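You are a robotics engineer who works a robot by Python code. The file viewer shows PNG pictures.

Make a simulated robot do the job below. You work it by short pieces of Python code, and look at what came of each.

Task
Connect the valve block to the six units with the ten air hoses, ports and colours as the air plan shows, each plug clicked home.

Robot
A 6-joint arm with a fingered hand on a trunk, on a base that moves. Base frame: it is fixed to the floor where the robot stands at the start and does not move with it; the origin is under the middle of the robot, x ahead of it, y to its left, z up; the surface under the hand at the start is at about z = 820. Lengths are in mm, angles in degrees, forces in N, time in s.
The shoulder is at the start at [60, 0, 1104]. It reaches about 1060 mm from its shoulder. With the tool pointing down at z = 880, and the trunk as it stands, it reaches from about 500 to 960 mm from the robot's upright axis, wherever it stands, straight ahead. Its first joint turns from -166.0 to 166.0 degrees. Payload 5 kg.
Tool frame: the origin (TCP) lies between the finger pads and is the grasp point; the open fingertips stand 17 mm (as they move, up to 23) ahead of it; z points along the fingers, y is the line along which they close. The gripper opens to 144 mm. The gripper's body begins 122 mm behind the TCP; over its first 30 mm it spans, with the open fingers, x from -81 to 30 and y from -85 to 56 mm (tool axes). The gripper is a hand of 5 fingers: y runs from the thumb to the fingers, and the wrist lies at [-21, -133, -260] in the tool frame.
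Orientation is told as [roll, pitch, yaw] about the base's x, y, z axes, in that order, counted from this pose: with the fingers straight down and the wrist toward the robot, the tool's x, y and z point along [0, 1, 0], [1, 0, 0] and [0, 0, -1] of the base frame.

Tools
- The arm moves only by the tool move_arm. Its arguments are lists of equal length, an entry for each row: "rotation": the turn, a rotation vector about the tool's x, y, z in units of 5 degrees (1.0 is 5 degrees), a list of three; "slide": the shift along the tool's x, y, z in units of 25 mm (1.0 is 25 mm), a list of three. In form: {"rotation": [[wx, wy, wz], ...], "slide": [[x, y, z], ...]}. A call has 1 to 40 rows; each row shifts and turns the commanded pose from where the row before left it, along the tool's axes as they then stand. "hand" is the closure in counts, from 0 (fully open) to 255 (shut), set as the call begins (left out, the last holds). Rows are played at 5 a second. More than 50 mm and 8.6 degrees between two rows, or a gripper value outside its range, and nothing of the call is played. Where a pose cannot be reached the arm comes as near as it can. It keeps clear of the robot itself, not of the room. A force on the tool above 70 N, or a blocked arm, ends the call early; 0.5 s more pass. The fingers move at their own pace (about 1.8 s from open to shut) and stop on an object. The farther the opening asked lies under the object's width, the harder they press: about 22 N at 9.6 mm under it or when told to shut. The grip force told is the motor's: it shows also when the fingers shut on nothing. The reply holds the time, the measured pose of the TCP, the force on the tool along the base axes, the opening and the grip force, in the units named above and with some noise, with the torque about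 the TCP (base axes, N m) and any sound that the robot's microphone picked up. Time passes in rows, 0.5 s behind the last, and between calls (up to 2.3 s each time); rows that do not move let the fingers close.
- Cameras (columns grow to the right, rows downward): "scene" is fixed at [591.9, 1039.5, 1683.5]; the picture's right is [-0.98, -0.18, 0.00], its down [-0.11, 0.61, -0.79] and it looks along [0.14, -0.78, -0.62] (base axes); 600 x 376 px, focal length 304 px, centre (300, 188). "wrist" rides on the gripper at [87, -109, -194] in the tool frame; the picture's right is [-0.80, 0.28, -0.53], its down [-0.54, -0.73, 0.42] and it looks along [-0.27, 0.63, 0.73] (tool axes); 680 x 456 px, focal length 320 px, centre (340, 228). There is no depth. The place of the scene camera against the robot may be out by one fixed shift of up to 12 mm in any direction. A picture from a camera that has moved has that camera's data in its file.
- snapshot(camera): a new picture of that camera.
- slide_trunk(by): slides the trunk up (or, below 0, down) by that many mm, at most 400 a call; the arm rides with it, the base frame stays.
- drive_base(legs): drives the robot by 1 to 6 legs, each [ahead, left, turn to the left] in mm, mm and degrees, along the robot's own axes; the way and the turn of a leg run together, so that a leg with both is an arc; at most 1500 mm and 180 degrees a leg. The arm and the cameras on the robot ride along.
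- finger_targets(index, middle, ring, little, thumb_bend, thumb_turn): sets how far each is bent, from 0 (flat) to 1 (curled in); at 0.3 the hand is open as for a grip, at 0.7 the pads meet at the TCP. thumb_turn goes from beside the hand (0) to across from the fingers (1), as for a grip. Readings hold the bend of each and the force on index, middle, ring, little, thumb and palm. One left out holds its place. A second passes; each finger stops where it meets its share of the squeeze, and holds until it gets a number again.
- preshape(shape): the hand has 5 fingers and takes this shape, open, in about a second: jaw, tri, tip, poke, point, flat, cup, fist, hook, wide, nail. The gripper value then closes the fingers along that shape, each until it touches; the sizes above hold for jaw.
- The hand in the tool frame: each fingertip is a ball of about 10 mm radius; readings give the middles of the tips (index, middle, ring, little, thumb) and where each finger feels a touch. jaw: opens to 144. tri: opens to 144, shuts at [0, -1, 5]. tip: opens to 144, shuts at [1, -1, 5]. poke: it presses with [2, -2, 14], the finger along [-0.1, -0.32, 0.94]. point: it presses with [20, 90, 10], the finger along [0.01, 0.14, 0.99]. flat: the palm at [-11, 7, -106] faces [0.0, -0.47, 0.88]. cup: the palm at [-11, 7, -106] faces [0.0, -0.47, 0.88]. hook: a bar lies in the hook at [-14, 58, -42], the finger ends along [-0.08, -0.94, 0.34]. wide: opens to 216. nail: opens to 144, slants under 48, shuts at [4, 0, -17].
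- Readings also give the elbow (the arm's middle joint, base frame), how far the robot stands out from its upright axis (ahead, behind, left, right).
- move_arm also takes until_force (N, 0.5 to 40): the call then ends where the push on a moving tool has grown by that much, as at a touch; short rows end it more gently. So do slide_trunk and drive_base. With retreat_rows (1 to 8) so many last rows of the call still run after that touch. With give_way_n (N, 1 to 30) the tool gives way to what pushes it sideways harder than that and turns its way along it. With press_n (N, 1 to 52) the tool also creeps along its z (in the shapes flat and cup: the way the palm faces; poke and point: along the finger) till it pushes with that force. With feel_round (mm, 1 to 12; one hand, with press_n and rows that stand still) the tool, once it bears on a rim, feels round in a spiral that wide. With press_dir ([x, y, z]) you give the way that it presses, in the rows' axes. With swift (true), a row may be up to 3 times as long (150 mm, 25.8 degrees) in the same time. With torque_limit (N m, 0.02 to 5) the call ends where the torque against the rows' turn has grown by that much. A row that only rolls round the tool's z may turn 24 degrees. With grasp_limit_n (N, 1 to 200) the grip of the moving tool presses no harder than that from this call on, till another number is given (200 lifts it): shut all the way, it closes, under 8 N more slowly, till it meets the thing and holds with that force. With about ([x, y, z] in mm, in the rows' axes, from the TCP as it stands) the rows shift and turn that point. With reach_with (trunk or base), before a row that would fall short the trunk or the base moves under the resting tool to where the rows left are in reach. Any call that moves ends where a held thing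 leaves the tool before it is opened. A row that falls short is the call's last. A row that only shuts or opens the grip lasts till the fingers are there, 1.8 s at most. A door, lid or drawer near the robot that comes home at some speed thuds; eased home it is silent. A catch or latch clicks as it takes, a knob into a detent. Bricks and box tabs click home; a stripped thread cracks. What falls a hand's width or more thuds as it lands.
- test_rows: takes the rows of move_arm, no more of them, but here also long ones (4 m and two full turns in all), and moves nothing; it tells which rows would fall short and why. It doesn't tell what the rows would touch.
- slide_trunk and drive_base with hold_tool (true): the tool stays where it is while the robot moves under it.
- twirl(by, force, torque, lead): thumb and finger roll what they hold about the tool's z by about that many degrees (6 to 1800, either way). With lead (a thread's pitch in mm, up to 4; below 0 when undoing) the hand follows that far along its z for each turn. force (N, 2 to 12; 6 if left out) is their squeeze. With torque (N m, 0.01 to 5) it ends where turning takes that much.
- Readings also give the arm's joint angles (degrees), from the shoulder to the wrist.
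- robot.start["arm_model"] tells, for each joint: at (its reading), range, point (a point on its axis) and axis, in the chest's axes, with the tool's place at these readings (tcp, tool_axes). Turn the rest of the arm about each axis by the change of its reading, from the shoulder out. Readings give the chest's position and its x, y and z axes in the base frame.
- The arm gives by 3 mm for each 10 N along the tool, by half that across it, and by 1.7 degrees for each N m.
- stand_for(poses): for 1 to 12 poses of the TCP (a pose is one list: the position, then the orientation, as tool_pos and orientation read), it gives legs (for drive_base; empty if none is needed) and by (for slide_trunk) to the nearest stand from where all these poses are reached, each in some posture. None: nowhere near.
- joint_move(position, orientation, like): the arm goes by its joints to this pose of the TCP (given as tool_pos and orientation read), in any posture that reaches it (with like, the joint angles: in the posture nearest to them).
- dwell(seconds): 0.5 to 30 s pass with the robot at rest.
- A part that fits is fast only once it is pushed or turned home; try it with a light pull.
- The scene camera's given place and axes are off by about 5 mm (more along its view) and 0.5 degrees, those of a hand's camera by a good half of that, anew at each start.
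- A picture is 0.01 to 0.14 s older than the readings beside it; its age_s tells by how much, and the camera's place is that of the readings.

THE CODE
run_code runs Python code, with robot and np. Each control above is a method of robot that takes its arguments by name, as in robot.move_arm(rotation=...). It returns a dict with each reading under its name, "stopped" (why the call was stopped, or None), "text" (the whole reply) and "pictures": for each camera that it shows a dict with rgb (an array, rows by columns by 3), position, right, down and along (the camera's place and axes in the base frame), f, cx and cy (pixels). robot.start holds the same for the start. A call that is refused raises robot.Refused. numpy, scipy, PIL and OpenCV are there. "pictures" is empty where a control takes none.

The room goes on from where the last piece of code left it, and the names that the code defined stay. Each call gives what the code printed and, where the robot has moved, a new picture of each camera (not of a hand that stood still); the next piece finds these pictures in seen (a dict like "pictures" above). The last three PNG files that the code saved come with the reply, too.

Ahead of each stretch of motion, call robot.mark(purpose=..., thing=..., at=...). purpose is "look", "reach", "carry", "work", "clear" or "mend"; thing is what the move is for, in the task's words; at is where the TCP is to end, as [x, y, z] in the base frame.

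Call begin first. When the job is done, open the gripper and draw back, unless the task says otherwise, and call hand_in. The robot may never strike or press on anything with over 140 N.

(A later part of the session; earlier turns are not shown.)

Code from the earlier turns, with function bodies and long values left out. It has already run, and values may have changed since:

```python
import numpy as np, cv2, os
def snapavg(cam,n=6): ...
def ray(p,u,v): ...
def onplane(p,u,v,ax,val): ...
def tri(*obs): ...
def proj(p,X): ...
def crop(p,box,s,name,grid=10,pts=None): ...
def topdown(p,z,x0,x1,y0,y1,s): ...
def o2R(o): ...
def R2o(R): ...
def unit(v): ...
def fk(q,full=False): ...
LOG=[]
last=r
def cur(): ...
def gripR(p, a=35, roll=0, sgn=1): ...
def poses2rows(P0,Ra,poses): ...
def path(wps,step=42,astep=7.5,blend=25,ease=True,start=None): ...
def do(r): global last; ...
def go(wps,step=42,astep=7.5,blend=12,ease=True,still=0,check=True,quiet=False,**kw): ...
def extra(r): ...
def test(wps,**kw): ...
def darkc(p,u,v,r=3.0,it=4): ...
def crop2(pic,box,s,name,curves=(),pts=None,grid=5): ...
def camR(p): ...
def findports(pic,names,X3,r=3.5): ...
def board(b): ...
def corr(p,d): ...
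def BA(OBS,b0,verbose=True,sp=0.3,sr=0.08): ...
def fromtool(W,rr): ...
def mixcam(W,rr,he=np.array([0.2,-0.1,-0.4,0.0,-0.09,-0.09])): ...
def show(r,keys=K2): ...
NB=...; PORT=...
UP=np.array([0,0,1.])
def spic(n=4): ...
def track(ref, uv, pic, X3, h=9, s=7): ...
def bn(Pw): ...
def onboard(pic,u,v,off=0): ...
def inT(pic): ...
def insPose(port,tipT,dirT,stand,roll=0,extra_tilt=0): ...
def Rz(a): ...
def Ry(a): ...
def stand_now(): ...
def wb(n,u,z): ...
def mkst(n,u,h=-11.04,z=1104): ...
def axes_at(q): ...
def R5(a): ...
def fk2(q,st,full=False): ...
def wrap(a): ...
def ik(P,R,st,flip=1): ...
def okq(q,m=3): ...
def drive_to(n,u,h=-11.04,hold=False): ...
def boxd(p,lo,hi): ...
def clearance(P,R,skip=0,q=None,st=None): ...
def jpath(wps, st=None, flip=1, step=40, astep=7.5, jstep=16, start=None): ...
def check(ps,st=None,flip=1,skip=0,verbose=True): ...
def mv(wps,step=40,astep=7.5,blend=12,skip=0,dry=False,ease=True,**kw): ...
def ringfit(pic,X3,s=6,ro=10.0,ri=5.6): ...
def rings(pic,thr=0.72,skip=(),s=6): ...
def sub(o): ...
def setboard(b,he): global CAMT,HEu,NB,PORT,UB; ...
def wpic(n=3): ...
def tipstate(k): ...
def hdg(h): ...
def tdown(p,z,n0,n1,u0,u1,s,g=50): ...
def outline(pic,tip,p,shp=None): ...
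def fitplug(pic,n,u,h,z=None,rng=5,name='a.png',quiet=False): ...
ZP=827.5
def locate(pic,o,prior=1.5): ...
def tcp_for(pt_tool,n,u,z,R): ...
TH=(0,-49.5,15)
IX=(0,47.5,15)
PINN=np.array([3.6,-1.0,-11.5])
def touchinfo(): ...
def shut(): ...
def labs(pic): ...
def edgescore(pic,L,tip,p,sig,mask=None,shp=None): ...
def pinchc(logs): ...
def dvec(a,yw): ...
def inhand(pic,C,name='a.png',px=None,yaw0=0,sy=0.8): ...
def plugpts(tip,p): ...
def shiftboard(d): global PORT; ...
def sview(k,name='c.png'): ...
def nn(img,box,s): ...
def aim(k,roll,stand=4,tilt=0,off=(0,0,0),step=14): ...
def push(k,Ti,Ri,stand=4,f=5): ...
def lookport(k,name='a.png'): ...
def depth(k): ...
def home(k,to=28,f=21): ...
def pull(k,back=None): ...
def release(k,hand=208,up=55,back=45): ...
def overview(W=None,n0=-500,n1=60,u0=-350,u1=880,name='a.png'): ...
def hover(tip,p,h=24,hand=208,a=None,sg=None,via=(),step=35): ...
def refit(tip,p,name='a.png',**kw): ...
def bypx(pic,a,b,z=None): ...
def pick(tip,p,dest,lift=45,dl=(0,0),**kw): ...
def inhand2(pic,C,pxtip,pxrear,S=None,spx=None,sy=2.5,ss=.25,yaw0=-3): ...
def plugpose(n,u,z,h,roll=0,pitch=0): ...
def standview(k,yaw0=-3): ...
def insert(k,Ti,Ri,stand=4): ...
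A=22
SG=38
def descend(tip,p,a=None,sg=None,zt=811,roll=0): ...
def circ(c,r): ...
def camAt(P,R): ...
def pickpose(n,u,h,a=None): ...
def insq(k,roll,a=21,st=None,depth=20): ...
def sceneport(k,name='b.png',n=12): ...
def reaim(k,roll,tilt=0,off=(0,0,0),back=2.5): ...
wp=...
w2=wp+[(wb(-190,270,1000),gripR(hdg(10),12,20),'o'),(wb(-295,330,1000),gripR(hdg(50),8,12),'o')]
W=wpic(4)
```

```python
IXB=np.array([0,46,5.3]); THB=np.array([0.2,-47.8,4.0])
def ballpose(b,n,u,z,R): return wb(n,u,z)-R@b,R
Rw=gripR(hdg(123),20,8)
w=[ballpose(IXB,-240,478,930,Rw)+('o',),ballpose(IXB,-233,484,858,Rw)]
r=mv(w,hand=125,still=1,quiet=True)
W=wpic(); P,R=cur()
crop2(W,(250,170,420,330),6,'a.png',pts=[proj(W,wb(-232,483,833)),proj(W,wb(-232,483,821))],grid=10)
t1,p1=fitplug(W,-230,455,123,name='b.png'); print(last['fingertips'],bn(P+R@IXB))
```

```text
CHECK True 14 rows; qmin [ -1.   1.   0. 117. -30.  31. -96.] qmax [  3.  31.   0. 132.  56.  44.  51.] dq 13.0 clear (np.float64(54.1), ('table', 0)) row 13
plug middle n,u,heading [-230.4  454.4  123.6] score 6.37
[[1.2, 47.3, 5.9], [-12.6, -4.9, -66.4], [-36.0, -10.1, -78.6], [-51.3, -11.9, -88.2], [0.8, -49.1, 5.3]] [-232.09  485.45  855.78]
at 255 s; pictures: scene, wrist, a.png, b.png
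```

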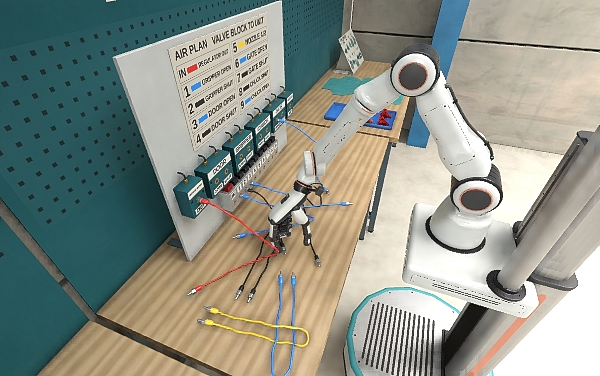

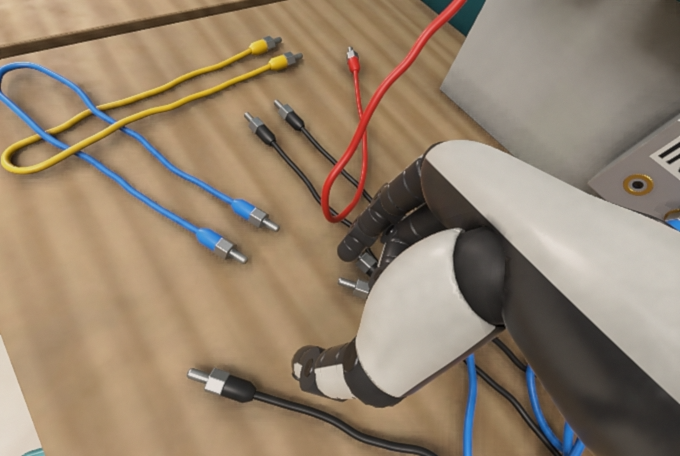

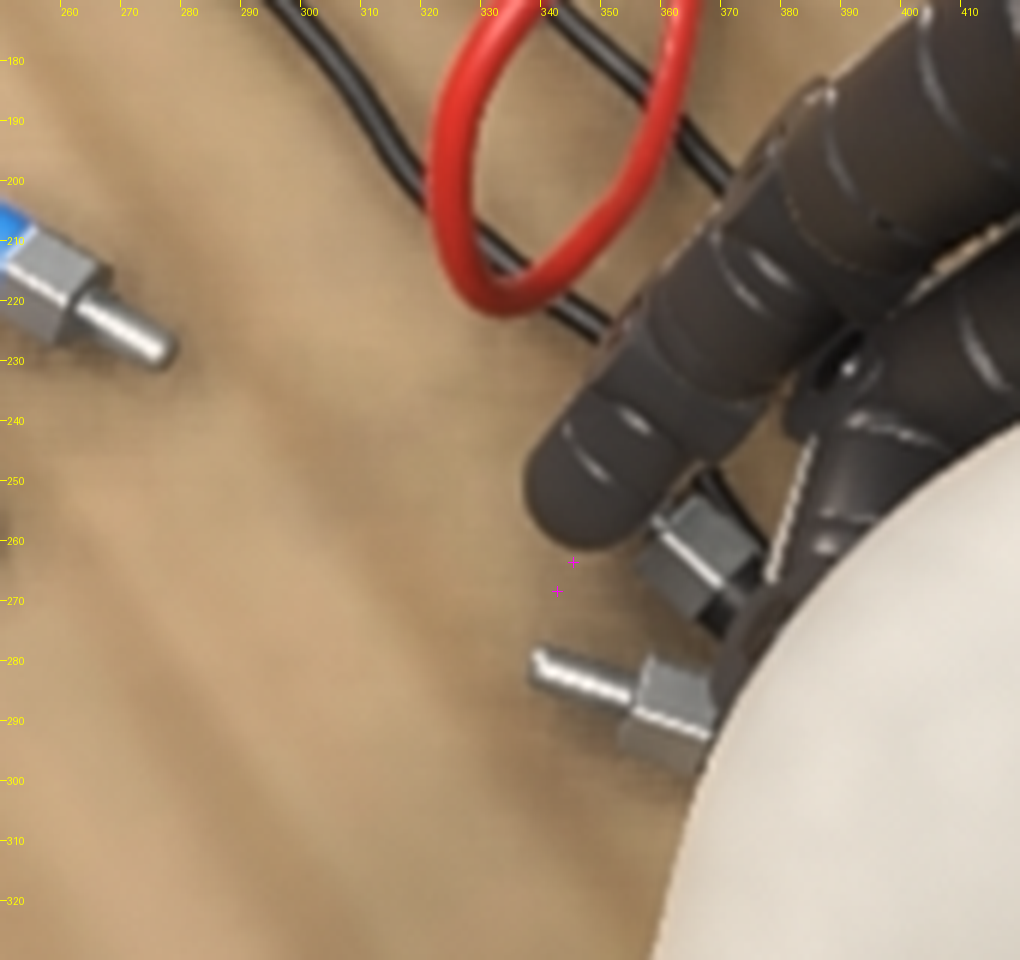

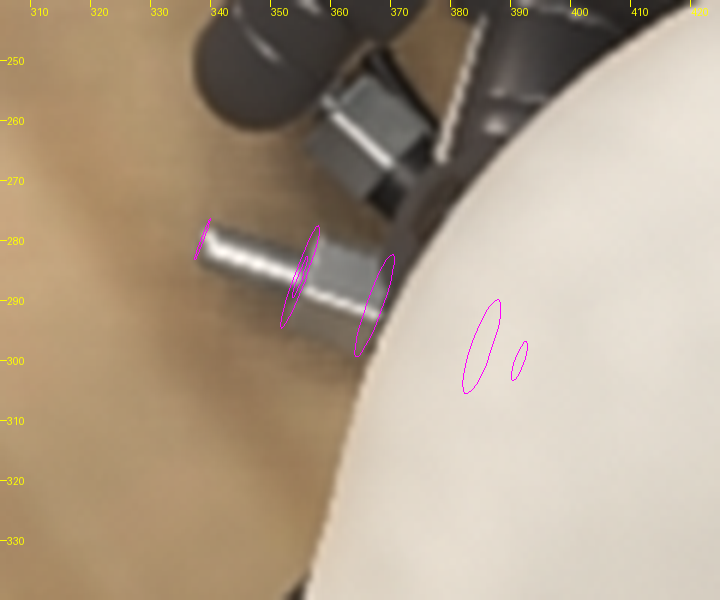

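```python
IXB=np.array([1,47,5.8])
w=[ballpose(IXB,-232,481,833,Rw),ballpose(IXB,-223,469,833,Rw),ballpose(IXB,-158,462,833,Rw)]
r=go(w,step=12,blend=3,until_force=8)
Rg=gripR(p1,A); T=t1-SG*p1-Rg@PINN
P,R=cur()
r=go([(P+[0,0,14]-8*NB,R),(T+[0,0,30],Rg)],step=12,astep=3,blend=5,hand=208,still=1,quiet=True)
W,t1,p1=refit(t1,p1)
```

```text
clock: 259.0 | tool_pos: [803.0, 334.5, 845.6] | orientation: [20.2, 8.1, 22.2] | force: [-0.9, 0.1, -0.1] | wrist_torque: [0.0, -0.03, 0.02] | grip_width: 72.7 | gripper_force: 0.0 | finger forces: [0.4, 0.0, 0.1, 0.1, 0.0, 0.0] | fingertips: [[1.2, 47.3, 5.9], [-12.6, -4.9, -66.4], [-36.0, -10.1, -78.6], [-51.3, -11.9, -88.2], [-0.4, -47.2, 5.6]] | touch: [[-8.5, 52.7, 5.0], None, None, None, None]
plug middle n,u,heading [-223.5  461.3  135.9] score 4.36
at 262 s; pictures: scene, wrist, a.png
```

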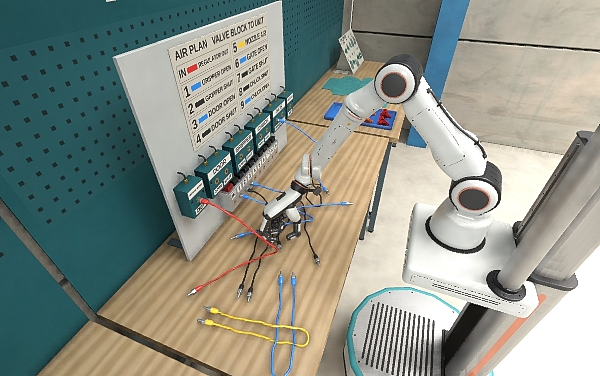

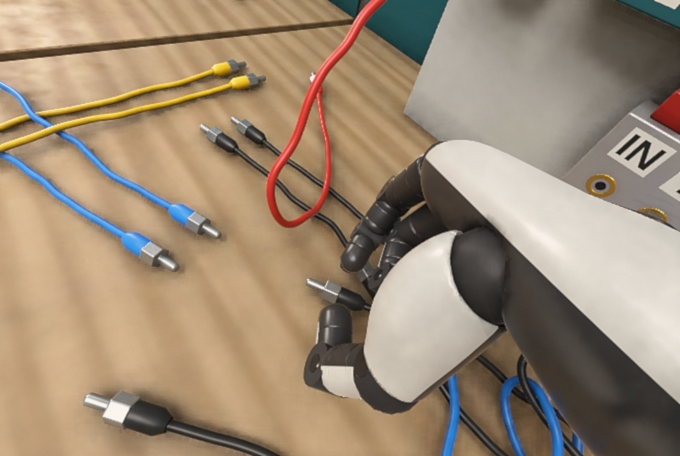

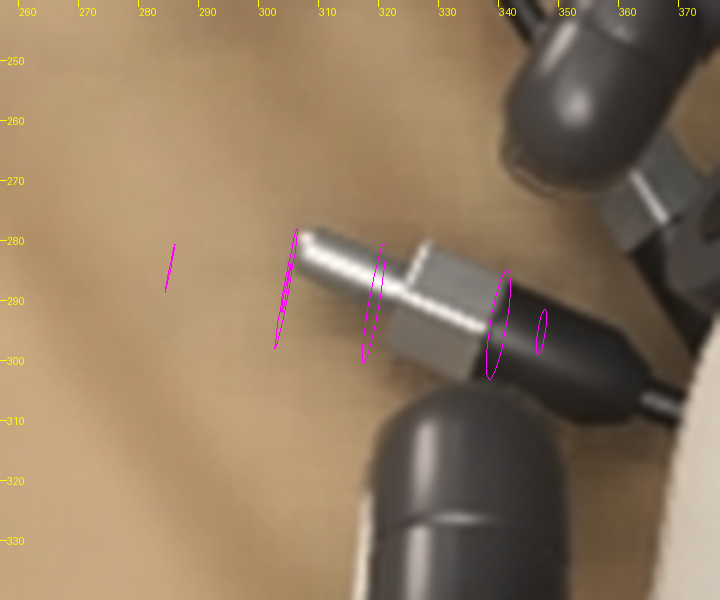

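```python
t1,p1=bypx(W,(307,280.5),(365,306.5)); W,t1,p1=refit(t1,p1,rng=2.5)
crop(W,(300,200,420,330),7,'b.png',grid=10)
print(bn(onplane(W,365,272,2,828)),bn(onplane(W,376,296,2,828)),bn(onplane(W,343,240,2,824)))
S=spic(6); tdown(S,826,-330,-30,330,620,3,g=25).save('c.png')
```

```text
by pixels: middle [-212.1  450.   827.5] heading 120.0 len 51.0
plug middle n,u,heading [-213.1  449.8  117.2] score 10.01
[-178.63  451.75  828.  ] [-185.9   429.81  828.  ] [-171.24  489.57  824.  ]
at 262 s; pictures: a.png, b.png, c.png
```

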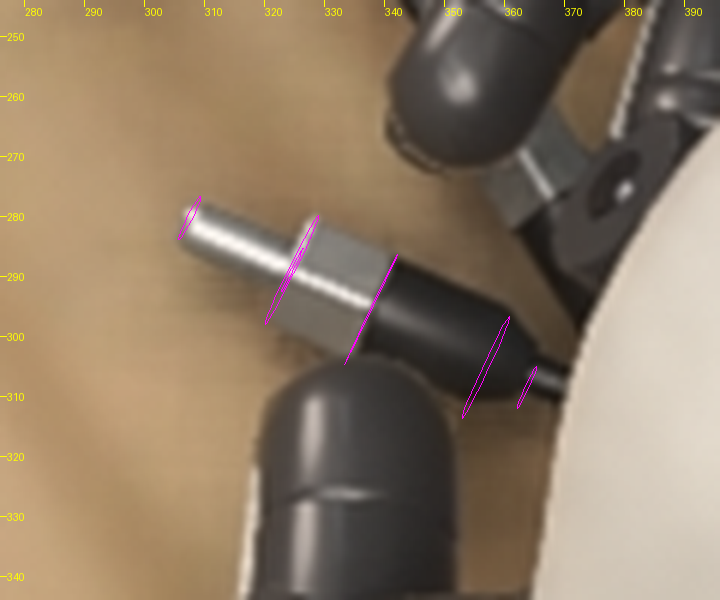

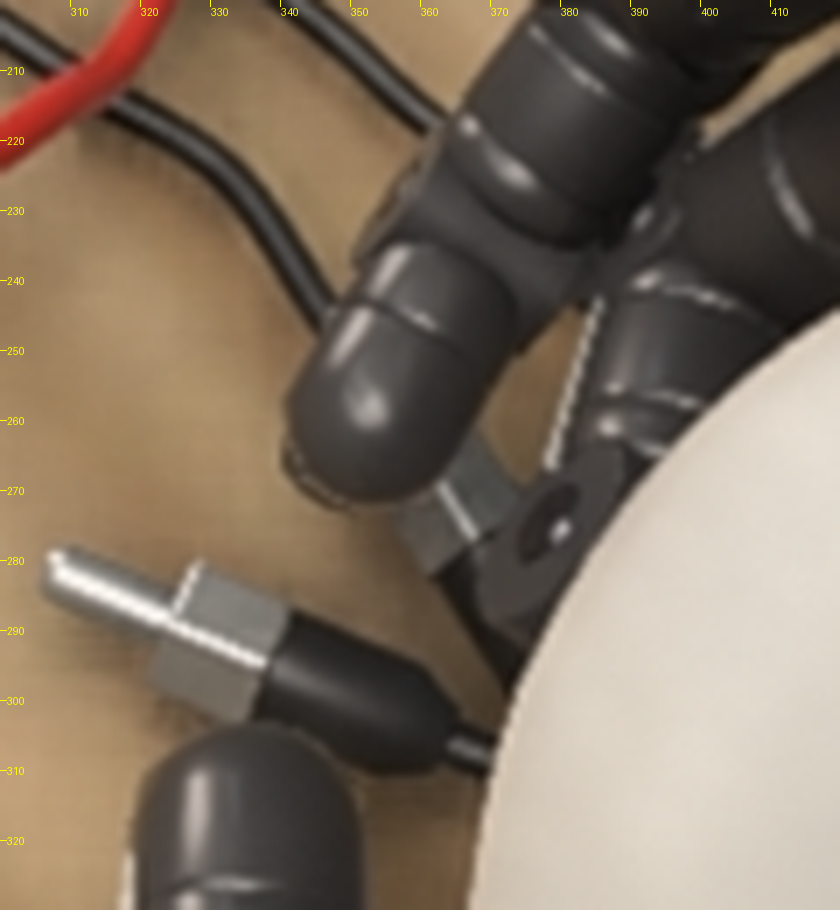

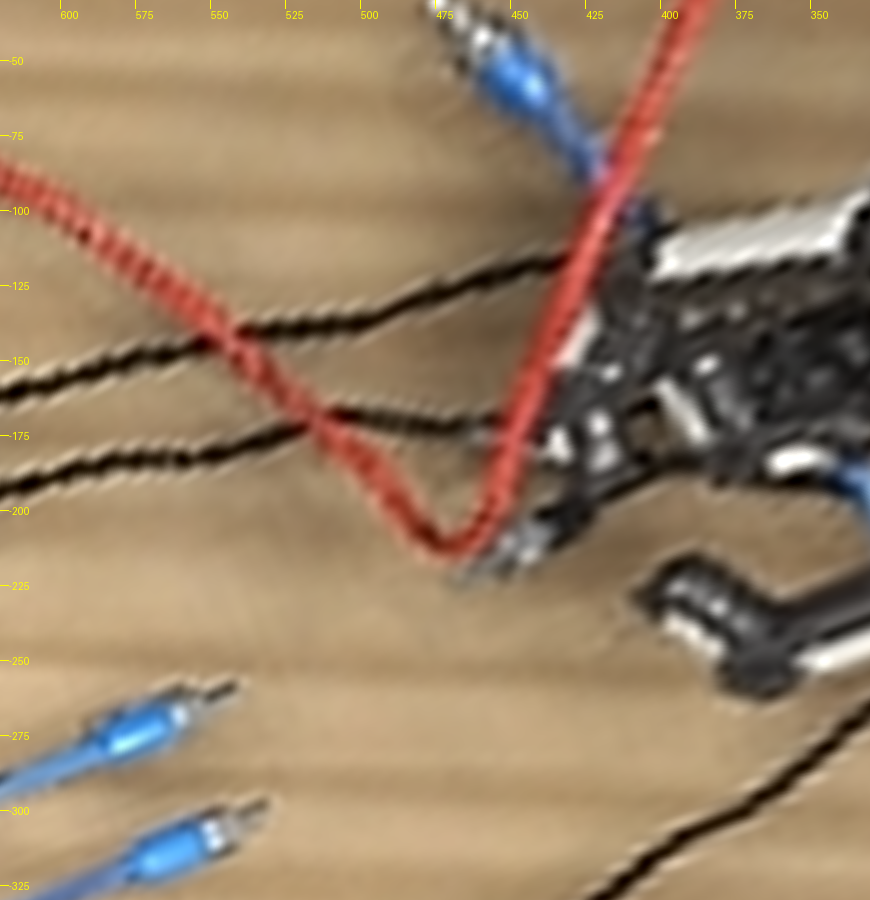

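```python
p1=hdg(119); t1=wb(-212.5,450,ZP)+26*p1; e=hdg(29)
Rg=gripR(p1,A); Ta=t1-13*p1-7*e-Rg@PINN; Ta[2]=817
R2=gripR(hdg(133),A); Tb=wb(-238,428,ZP)-R2@PINN; Tb[2]=817
r=go([(Ta+[0,0,14],Rg),(Ta,Rg)],step=9,blend=3,ease=False,until_force=4,quiet=True); print(cur()[0][2],r['finger forces'],r['force'])
if cur()[0][2]<820:
    r=go([(Ta-20*e-4*p1,gripR(hdg(126),A)),(Tb,R2)],step=9,astep=4,blend=5,still=1)
W=wpic(); crop(W,(260,220,400,340),7,'a.png',grid=10)
```

```text
816.6 [0.0, 0.0, 0.0, 0.0, 0.0, 0.0] [-0.1, 0.2, 1.1]
clock: 265.5 | tool_pos: [760.3, 334.1, 816.7] | orientation: [22.0, 0.2, 32.2] | force: [-0.4, -0.2, -0.1] | wrist_torque: [0.01, -0.02, -0.01] | grip_width: 26.8 | gripper_force: 0.0 | finger forces: [0.1, 0.1, 0.0, 0.0, 0.1, 0.0] | fingertips: [[3.0, 24.0, -16.3], [-12.0, -5.6, -67.6], [-35.8, -10.2, -78.3], [-51.0, -11.5, -87.9], [3.1, -24.9, -18.3]]
at 266 s; pictures: scene, wrist, a.png
```

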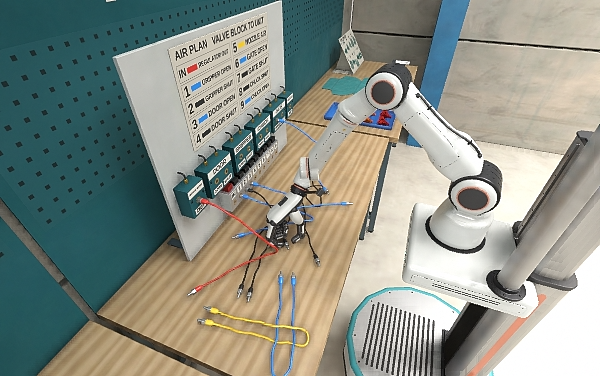

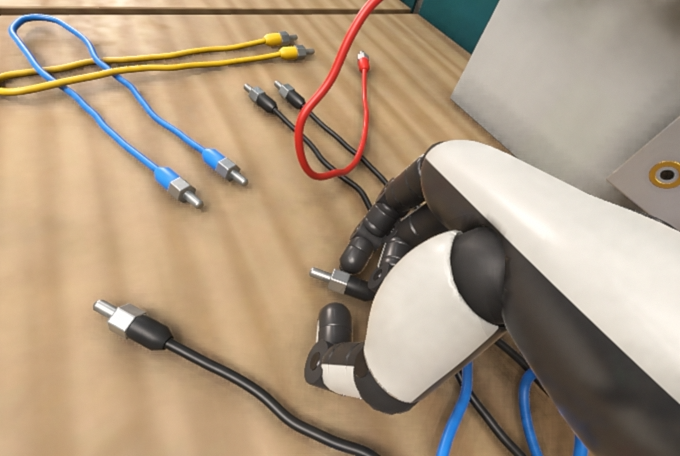

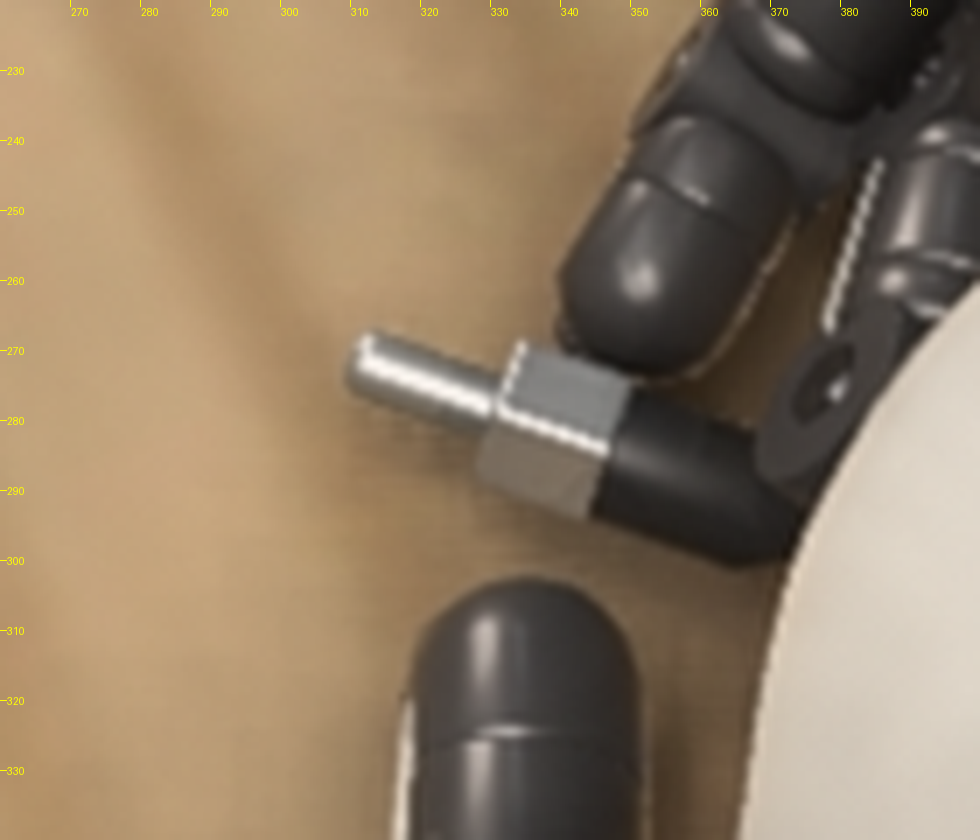

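```python
t1,p1=bypx(W,(310.3,271.0),(375,296.5)); W,t1,p1=refit(t1,p1,rng=2.5)
P,R=cur(); c=P+R@PINN; print('pinch',bn(c),'station',(t1-c)@p1,'lat',(t1-c)@np.cross(p1,UP))
```

```text
by pixels: middle [-231.9  430.9  827.5] heading 132.0 len 50.0
plug middle n,u,heading [-231.4  432.1  134.9] score 9.24
pinch [-237.81  427.59  828.71] station 24.663783462129263 lat 7.787123429929439
at 266 s; pictures: a.png
```

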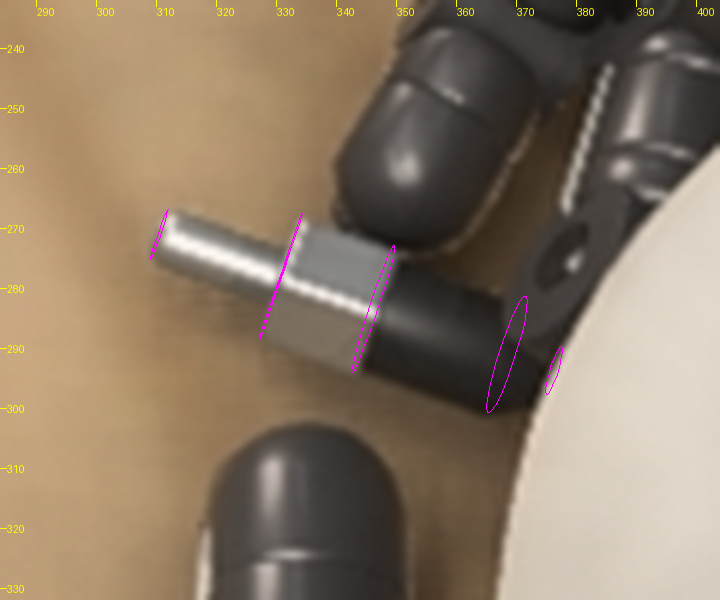

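```python
e=np.cross(p1,UP); Rg=gripR(p1,A); P,R=cur()
T=t1-SG*p1-Rg@PINN-1.5*e; T[2]=817
r=go([(P+6*e+[0,0,.5],Rg),(T,Rg)],step=7,blend=3,ease=False,still=1,quiet=True)
W,t1,p1=refit(t1,p1,rng=2.5)
P,R=cur(); c=P+R@PINN; print('pinch',bn(c),'station',(t1-c)@p1,'lat',(t1-c)@np.cross(p1,UP),r['finger forces'])
```

```text
plug middle n,u,heading [-226.2  435.5  126.3] score 9.68
pinch [-224.15  420.41  829.51] station 39.37267106564426 lat 7.292247927574718 [0.1, 0.1, 0.0, 0.0, 0.1, 0.0]
at 267 s; pictures: scene, wrist, a.png
```

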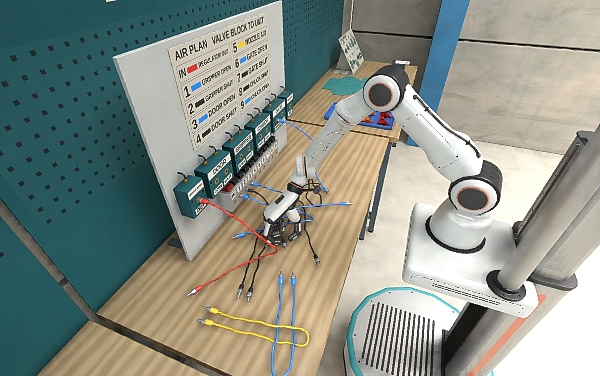

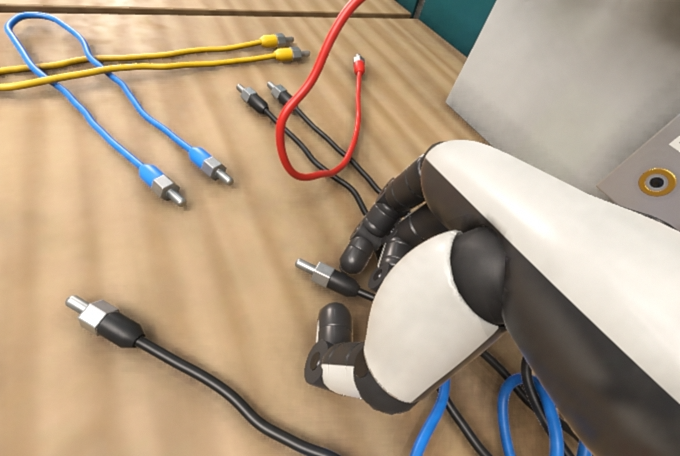

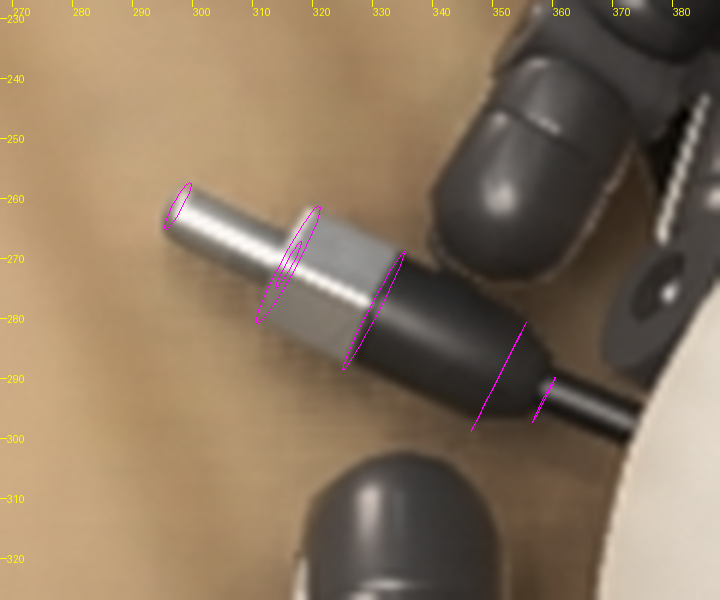

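```python
P,R=cur(); R=gripR(hdg(133),A)
r=go([(P+1.5*p1+[0,0,-6],R)],step=4,blend=0,ease=False,until_force=3)
shut(); P,R=cur()
robot.mark(purpose='carry',thing='black hose plug to port 4',at=(PORT['v4']-20*NB-10*UP).round().tolist())
r=go([(P+[0,0,8],R),(P+[0,0,45]+25*hdg(140),R)],step=12,blend=0)
W=wpic(); t,d=inhand(W,pinchc(LOG[-1:]),yaw0=0)
```

```text
clock: 267.7 | tool_pos: [772.0, 328.1, 814.2] | orientation: [22.1, 0.0, 33.0] | force: [0.4, 0.2, 0.4] | wrist_torque: [-0.01, -0.02, 0.01] | grip_width: 26.7 | gripper_force: 0.0 | finger forces: [0.8, 0.0, 0.0, 0.1, 0.0, 0.0] | fingertips: [[3.0, 24.0, -16.3], [-12.0, -5.6, -67.6], [-35.8, -10.2, -78.3], [-51.0, -11.5, -87.9], [3.1, -24.9, -18.3]] | touch: [[-3.2, 17.3, -7.8], None, None, None, None]
   >> stopped in row 2: the force on the tool changed by as much as was asked; the commanded pose now lies on the row's line, as far along as the tool got
clock: 270.0 | tool_pos: [773.6, 326.7, 815.0] | orientation: [22.1, 0.0, 33.0] | force: [0.5, -0.2, 2.2] | mean force: [0.15, -0.55, 2.05] | wrist_torque: [0.01, 0.02, -0.04] | grip_width: 9.4 | gripper_force: 21.4 | finger forces: [16.9, 0.1, 0.0, 0.1, 17.5, 0.0] | fingertips: [[5.6, 12.4, -16.2], [-11.6, -4.7, -83.6], [-35.9, -7.2, -92.4], [-52.1, -8.5, -100.0], [3.5, -17.2, -18.7]] | touch: [[4.1, 6.9, -14.2], None, None, None, [3.4, -9.7, -14.1]]
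   touch at [[-217.0, 428.0, 830.0], None, None, None, [-229.0, 416.0, 829.0]]
clock: 271.6 | tool_pos: [759.0, 345.7, 857.3] | orientation: [22.3, -0.1, 33.3] | force: [-0.5, -0.8, -0.2] | wrist_torque: [0.03, -0.02, -0.03] | grip_width: 7.3 | gripper_force: 10.2 | finger forces: [7.3, 0.0, 0.0, 0.0, 8.0, 0.0] | fingertips: [[4.4, 12.9, -15.8], [-11.6, -2.4, -84.1], [-34.9, -6.4, -93.5], [-52.8, -7.7, -101.0], [3.5, -15.4, -17.9]] | touch: [[4.0, 5.7, -11.7], None, None, None, [0.3, -7.7, -11.0]]
in hand: tip [39.9 -1.2 -3.9] station,angle,yaw,dy,dz [38.5  9.8  0.1 -0.3  0.9] C [  2.2  -1.  -11.4] score 7.99 px [291.5 269.1] [355.8 301.5]
at 272 s; pictures: scene, wrist, a.png
```

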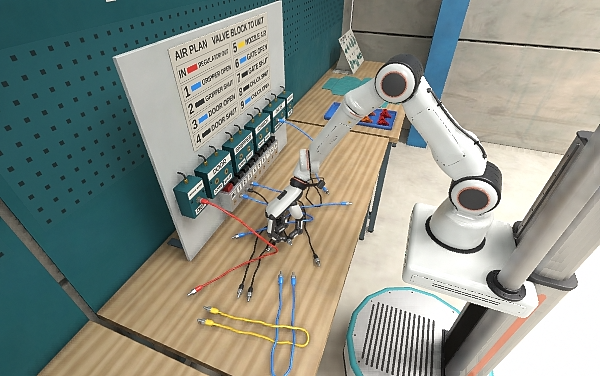

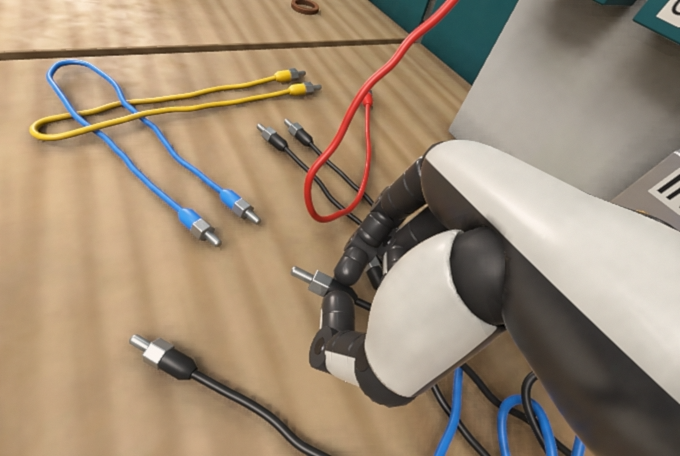

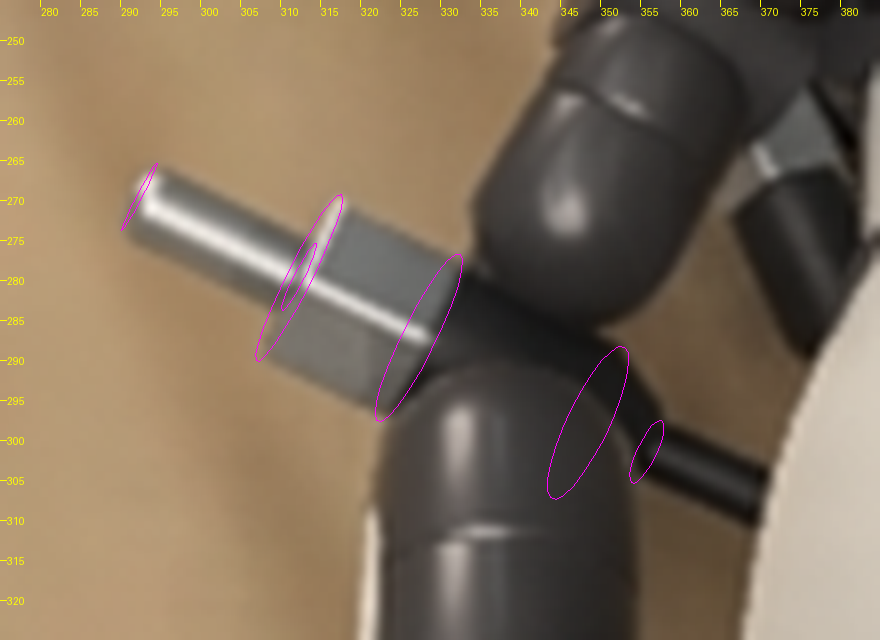

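```python
tipT,dirT=t,d
wp=[plugpose(-305,490,905,130,0,15)+('o',),plugpose(-340,555,960,122,0,25)+('o',)]
r=mv(wp,step=22,astep=6,still=1)
S=spic(6); tdown(S,826,-450,0,50,700,2).save('a.png')
```

```text
CHECK True 10 rows; qmin [  -2.   21.    0.  110.   54.   49. -115.] qmax [   8.   39.    0.  131.   73.   53. -106.] dq 4.0 clear (np.float64(45.8), ('table', 1)) row 0
clock: 274.3 | tool_pos: [680.6, 485.9, 943.6] | orientation: [34.8, 0.2, 21.1] | force: [-0.2, -0.1, -0.7] | wrist_torque: [0.04, 0.0, 0.0] | grip_width: 4.6 | gripper_force: 9.9 | finger forces: [9.6, 0.0, 0.0, 0.0, 10.6, 0.1] | fingertips: [[3.6, 13.0, -15.2], [-11.6, -2.4, -84.1], [-34.7, -5.6, -93.4], [-52.8, -7.7, -101.0], [3.5, -15.4, -17.9]] | touch: [[2.9, 5.0, -10.8], None, None, None, [1.2, -8.9, -9.5]]
at 274 s; pictures: scene, wrist, a.png
```

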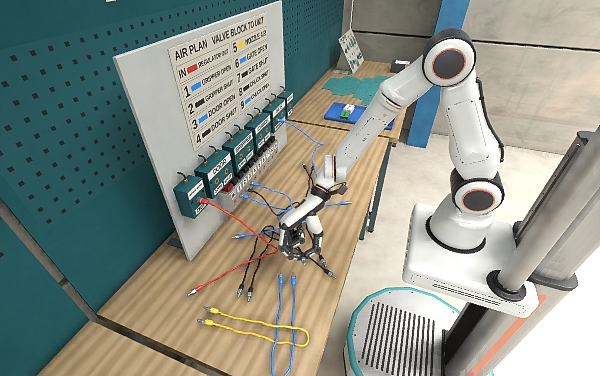

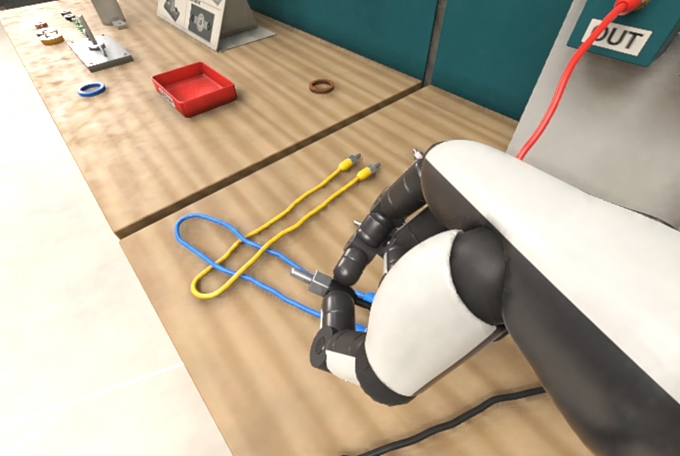

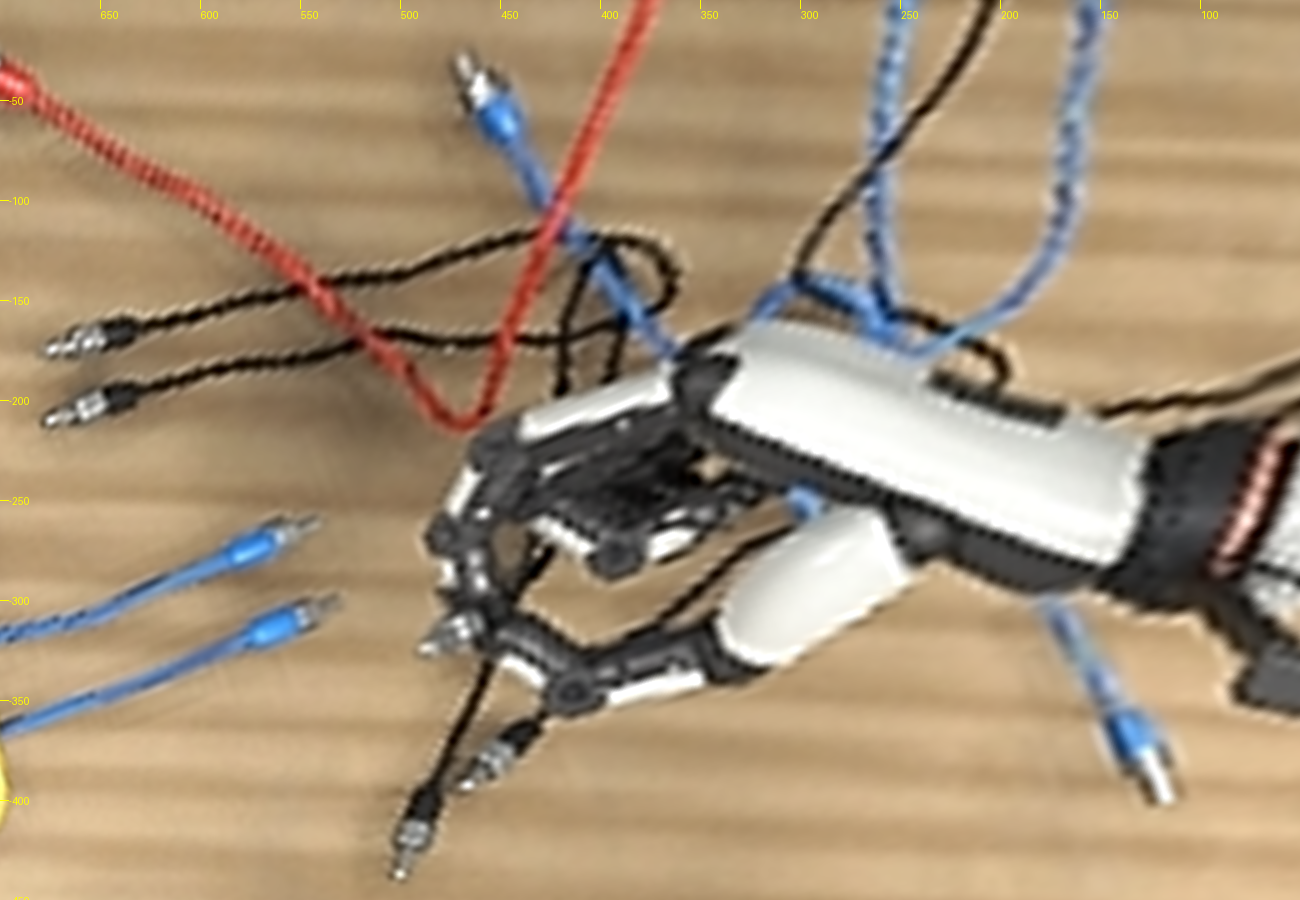

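```python
wp=[plugpose(-320,560,1060,105,0,40)+('o',),plugpose(-290,550,1170,85,0,48)+('o',)]
print(mv(wp,step=22,astep=6,dry=True))
wp=[plugpose(-325,565,1060,115,-10,40)+('o',),plugpose(-300,560,1170,105,-15,48)+('o',)]
print(mv(wp,step=22,astep=6,dry=True))
st=stand_now()
for z in(1170,1300,1450,1550):
  for h in(120,90,60,30,0):
    print(z,h,[ (lambda q:None if q is None else (q.round(0)[[4,5,6]].tolist()))(ik(*plugpose(-290,520,z,h,roll,45),st)) for roll in(-20,0,20)])
```

```text
CHECK True 12 rows; qmin [  -2.   -8.    0.  132.   73.   44. -104.] qmax [  0.  19.   0. 141.  92.  56. -70.] dq 4.0 clear (np.float64(138.0), ('table', 1)) row 0
True
CHECK True 12 rows; qmin [  -2.   -3.    0.  132.   74.   53. -106.] qmax [  1.  20.   0. 141.  93.  64. -92.] dq 3.0 clear (np.float64(137.7), ('table', 1)) row 0
True
1170 120 [[72.0, 76.0, -99.0], [46.0, 83.0, -80.0], [23.0, 99.0, -71.0]]
1170 90 [[125.0, 45.0, -105.0], [77.0, 52.0, -68.0], [47.0, 70.0, -53.0]]
1170 60 [[-138.0, 49.0, -170.0], [168.0, 13.0, -109.0], [73.0, 36.0, -33.0]]
1170 30 [[-109.0, 87.0, 168.0], [-103.0, 54.0, 174.0], [-90.0, 14.0, 173.0]]
1170 0 [[-102.0, 117.0, 155.0], [-93.0, 90.0, 168.0], [-88.0, 61.0, 177.0]]
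1300 120 [[62.0, 76.0, -76.0], [38.0, 92.0, -66.0], [16.0, 113.0, -65.0]]
1300 90 [[93.0, 30.0, -60.0], [56.0, 56.0, -41.0], [35.0, 81.0, -39.0]]
1300 60 [[-104.0, 39.0, 153.0], [5.0, 13.0, 55.0], [42.0, 45.0, -1.0]]
1300 30 [[-105.0, 91.0, 145.0], [-85.0, 59.0, 143.0], [-37.0, 30.0, 109.0]]
1300 0 [[-111.0, 129.0, 132.0], [-94.0, 101.0, 146.0], [-79.0, 72.0, 152.0]]
1450 120 [[51.0, 81.0, -55.0], [30.0, 104.0, -53.0], [7.0, 133.0, -59.0]]
1450 90 [[49.0, 35.0, -14.0], [37.0, 68.0, -20.0], [25.0, 96.0, -27.0]]
1450 60 [[-75.0, 44.0, 114.0], [-7.0, 38.0, 54.0], [22.0, 63.0, 14.0]]
1450 30 [[-104.0, 98.0, 120.0], [-76.0, 71.0, 116.0], [-31.0, 52.0, 89.0]]
1450 0 [[-128.0, 144.0, 102.0], [-101.0, 115.0, 121.0], [-77.0, 87.0, 127.0]]
1550 120 [[45.0, 87.0, -43.0], [25.0, 114.0, -45.0], [-4.0, 156.0, -58.0]]
1550 90 [[31.0, 45.0, 2.0], [28.0, 78.0, -11.0], [18.0, 108.0, -21.0]]
1550 60 [[-65.0, 53.0, 96.0], [-12.0, 53.0, 51.0], [12.0, 76.0, 19.0]]
1550 30 [[-105.0, 103.0, 105.0], [-74.0, 81.0, 101.0], [-33.0, 67.0, 79.0]]
1550 0 [[-142.0, 154.0, 79.0], [-108.0, 125.0, 102.0], [-79.0, 99.0, 112.0]]
at 274 s; pictures: scene, wrist
```

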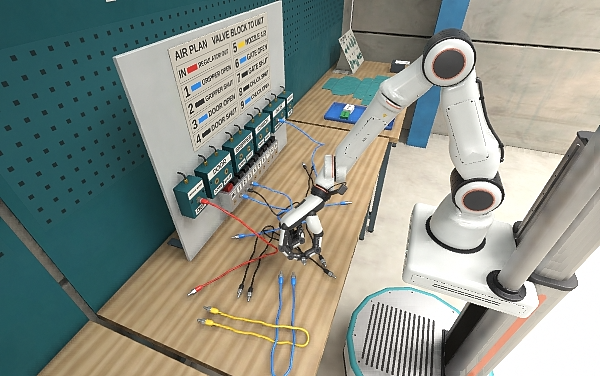

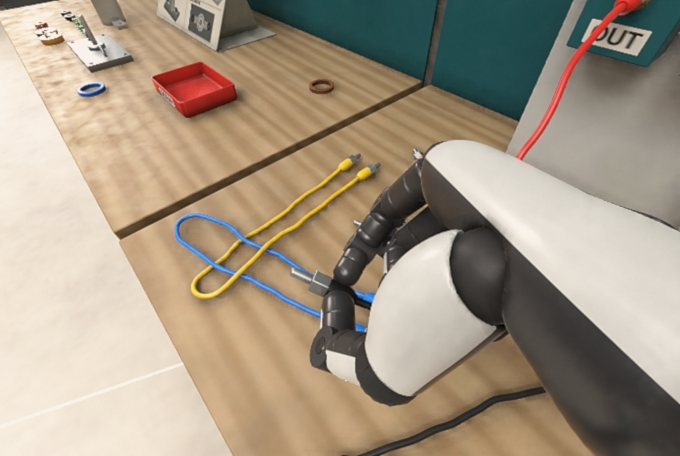

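```python
wp=[plugpose(-325,535,1060,112,8,38)+('o',),plugpose(-300,500,1190,100,14,45)+('o',)]
r=mv(wp,step=22,astep=6,still=1)
S=spic(3); crop(S,(170,120,370,320),5,'a.png',grid=20)
```

```text
CHECK True 13 rows; qmin [  -2.    5.    0.  119.   43.   53. -103.] qmax [ 10.  20.   0. 131.  71.  78. -62.] dq 5.0 clear (np.float64(138.1), ('table', 1)) row 0
clock: 277.4 | tool_pos: [704.0, 424.7, 1178.3] | orientation: [55.2, 9.7, 9.0] | force: [0.6, 0.3, -1.2] | wrist_torque: [0.03, -0.02, 0.01] | grip_width: 4.8 | gripper_force: 22.1 | finger forces: [19.1, 0.0, 0.0, 0.0, 19.2, 0.0] | fingertips: [[3.6, 13.0, -15.2], [-11.8, -3.2, -82.9], [-35.9, -4.7, -93.1], [-52.8, -6.7, -100.9], [3.5, -15.4, -17.9]] | touch: [[2.6, 5.8, -10.2], None, None, None, [2.0, -8.2, -8.8]]
at 279 s; pictures: scene, wrist, a.png
```

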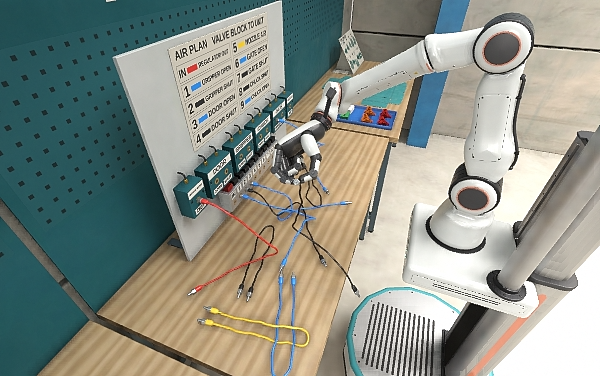

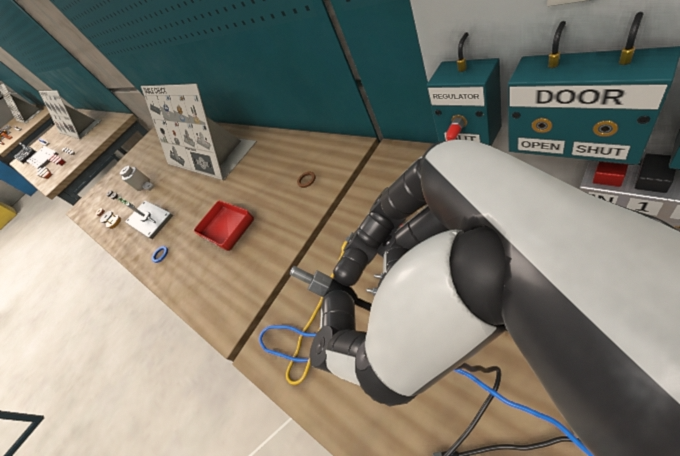

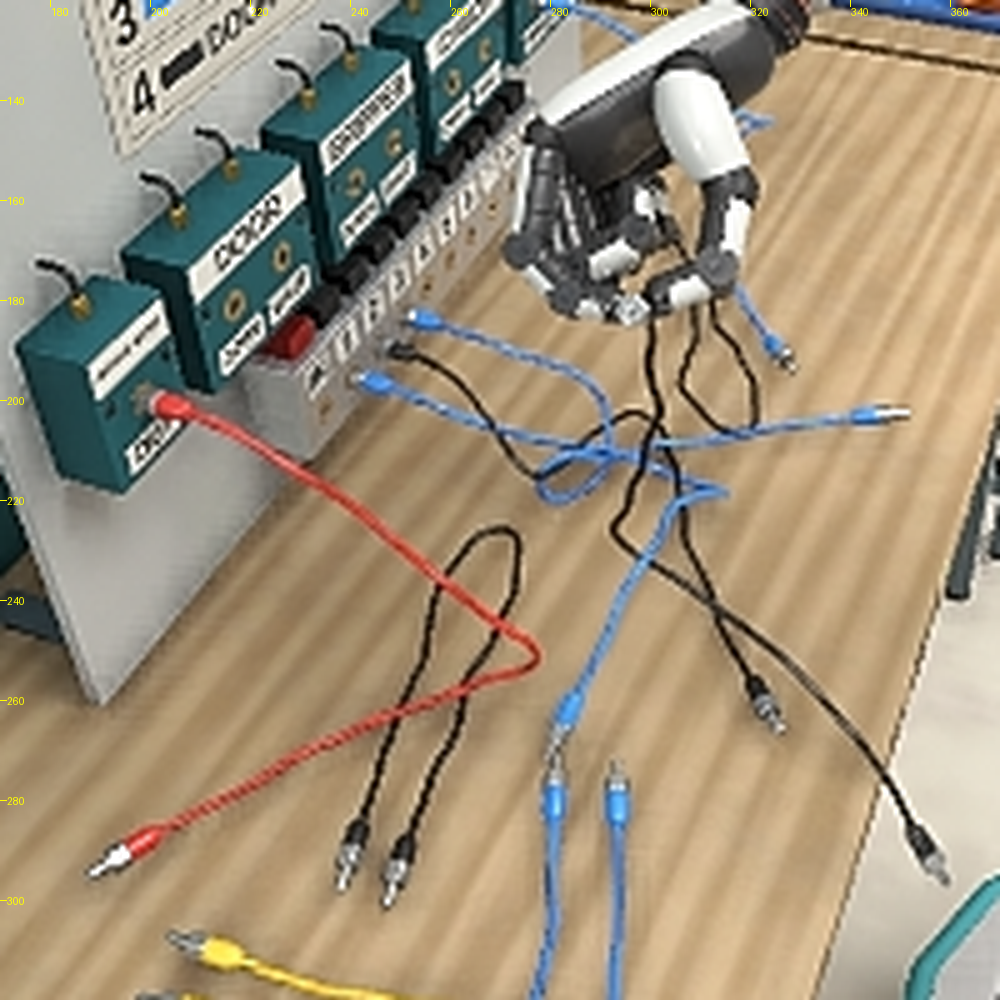

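```python
wp=[plugpose(-275,460,1340,88,18,46)+('o',),plugpose(-265,430,1500,72,22,48)+('o',)]
r=mv(wp,step=24,astep=6,still=1)
S=spic(1); crop(S,(170,0,370,320),3.5,'a.png',grid=20)
```

```text
CHECK True 15 rows; qmin [ 11.  -6.   0.  87.  26.  79. -60.] qmax [ 18.   3.   0. 118.  41.  96. -18.] dq 3.0 clear (np.float64(233.1), ('units', 12)) row 0
clock: 282.1 | tool_pos: [736.3, 354.2, 1486.6] | orientation: [59.8, 14.4, -12.3] | force: [0.1, 0.4, -1.0] | wrist_torque: [0.0, -0.02, -0.01] | grip_width: 4.8 | gripper_force: 21.5 | finger forces: [19.8, 0.1, 0.1, 0.0, 19.6, 0.1] | fingertips: [[4.1, 12.3, -14.5], [-11.8, -3.2, -82.9], [-35.9, -4.7, -93.1], [-52.8, -6.7, -100.9], [3.5, -15.4, -17.9]] | touch: [[2.0, 5.8, -10.4], None, None, None, [2.0, -8.0, -9.0]]
at 283 s; pictures: scene, wrist, a.png
```

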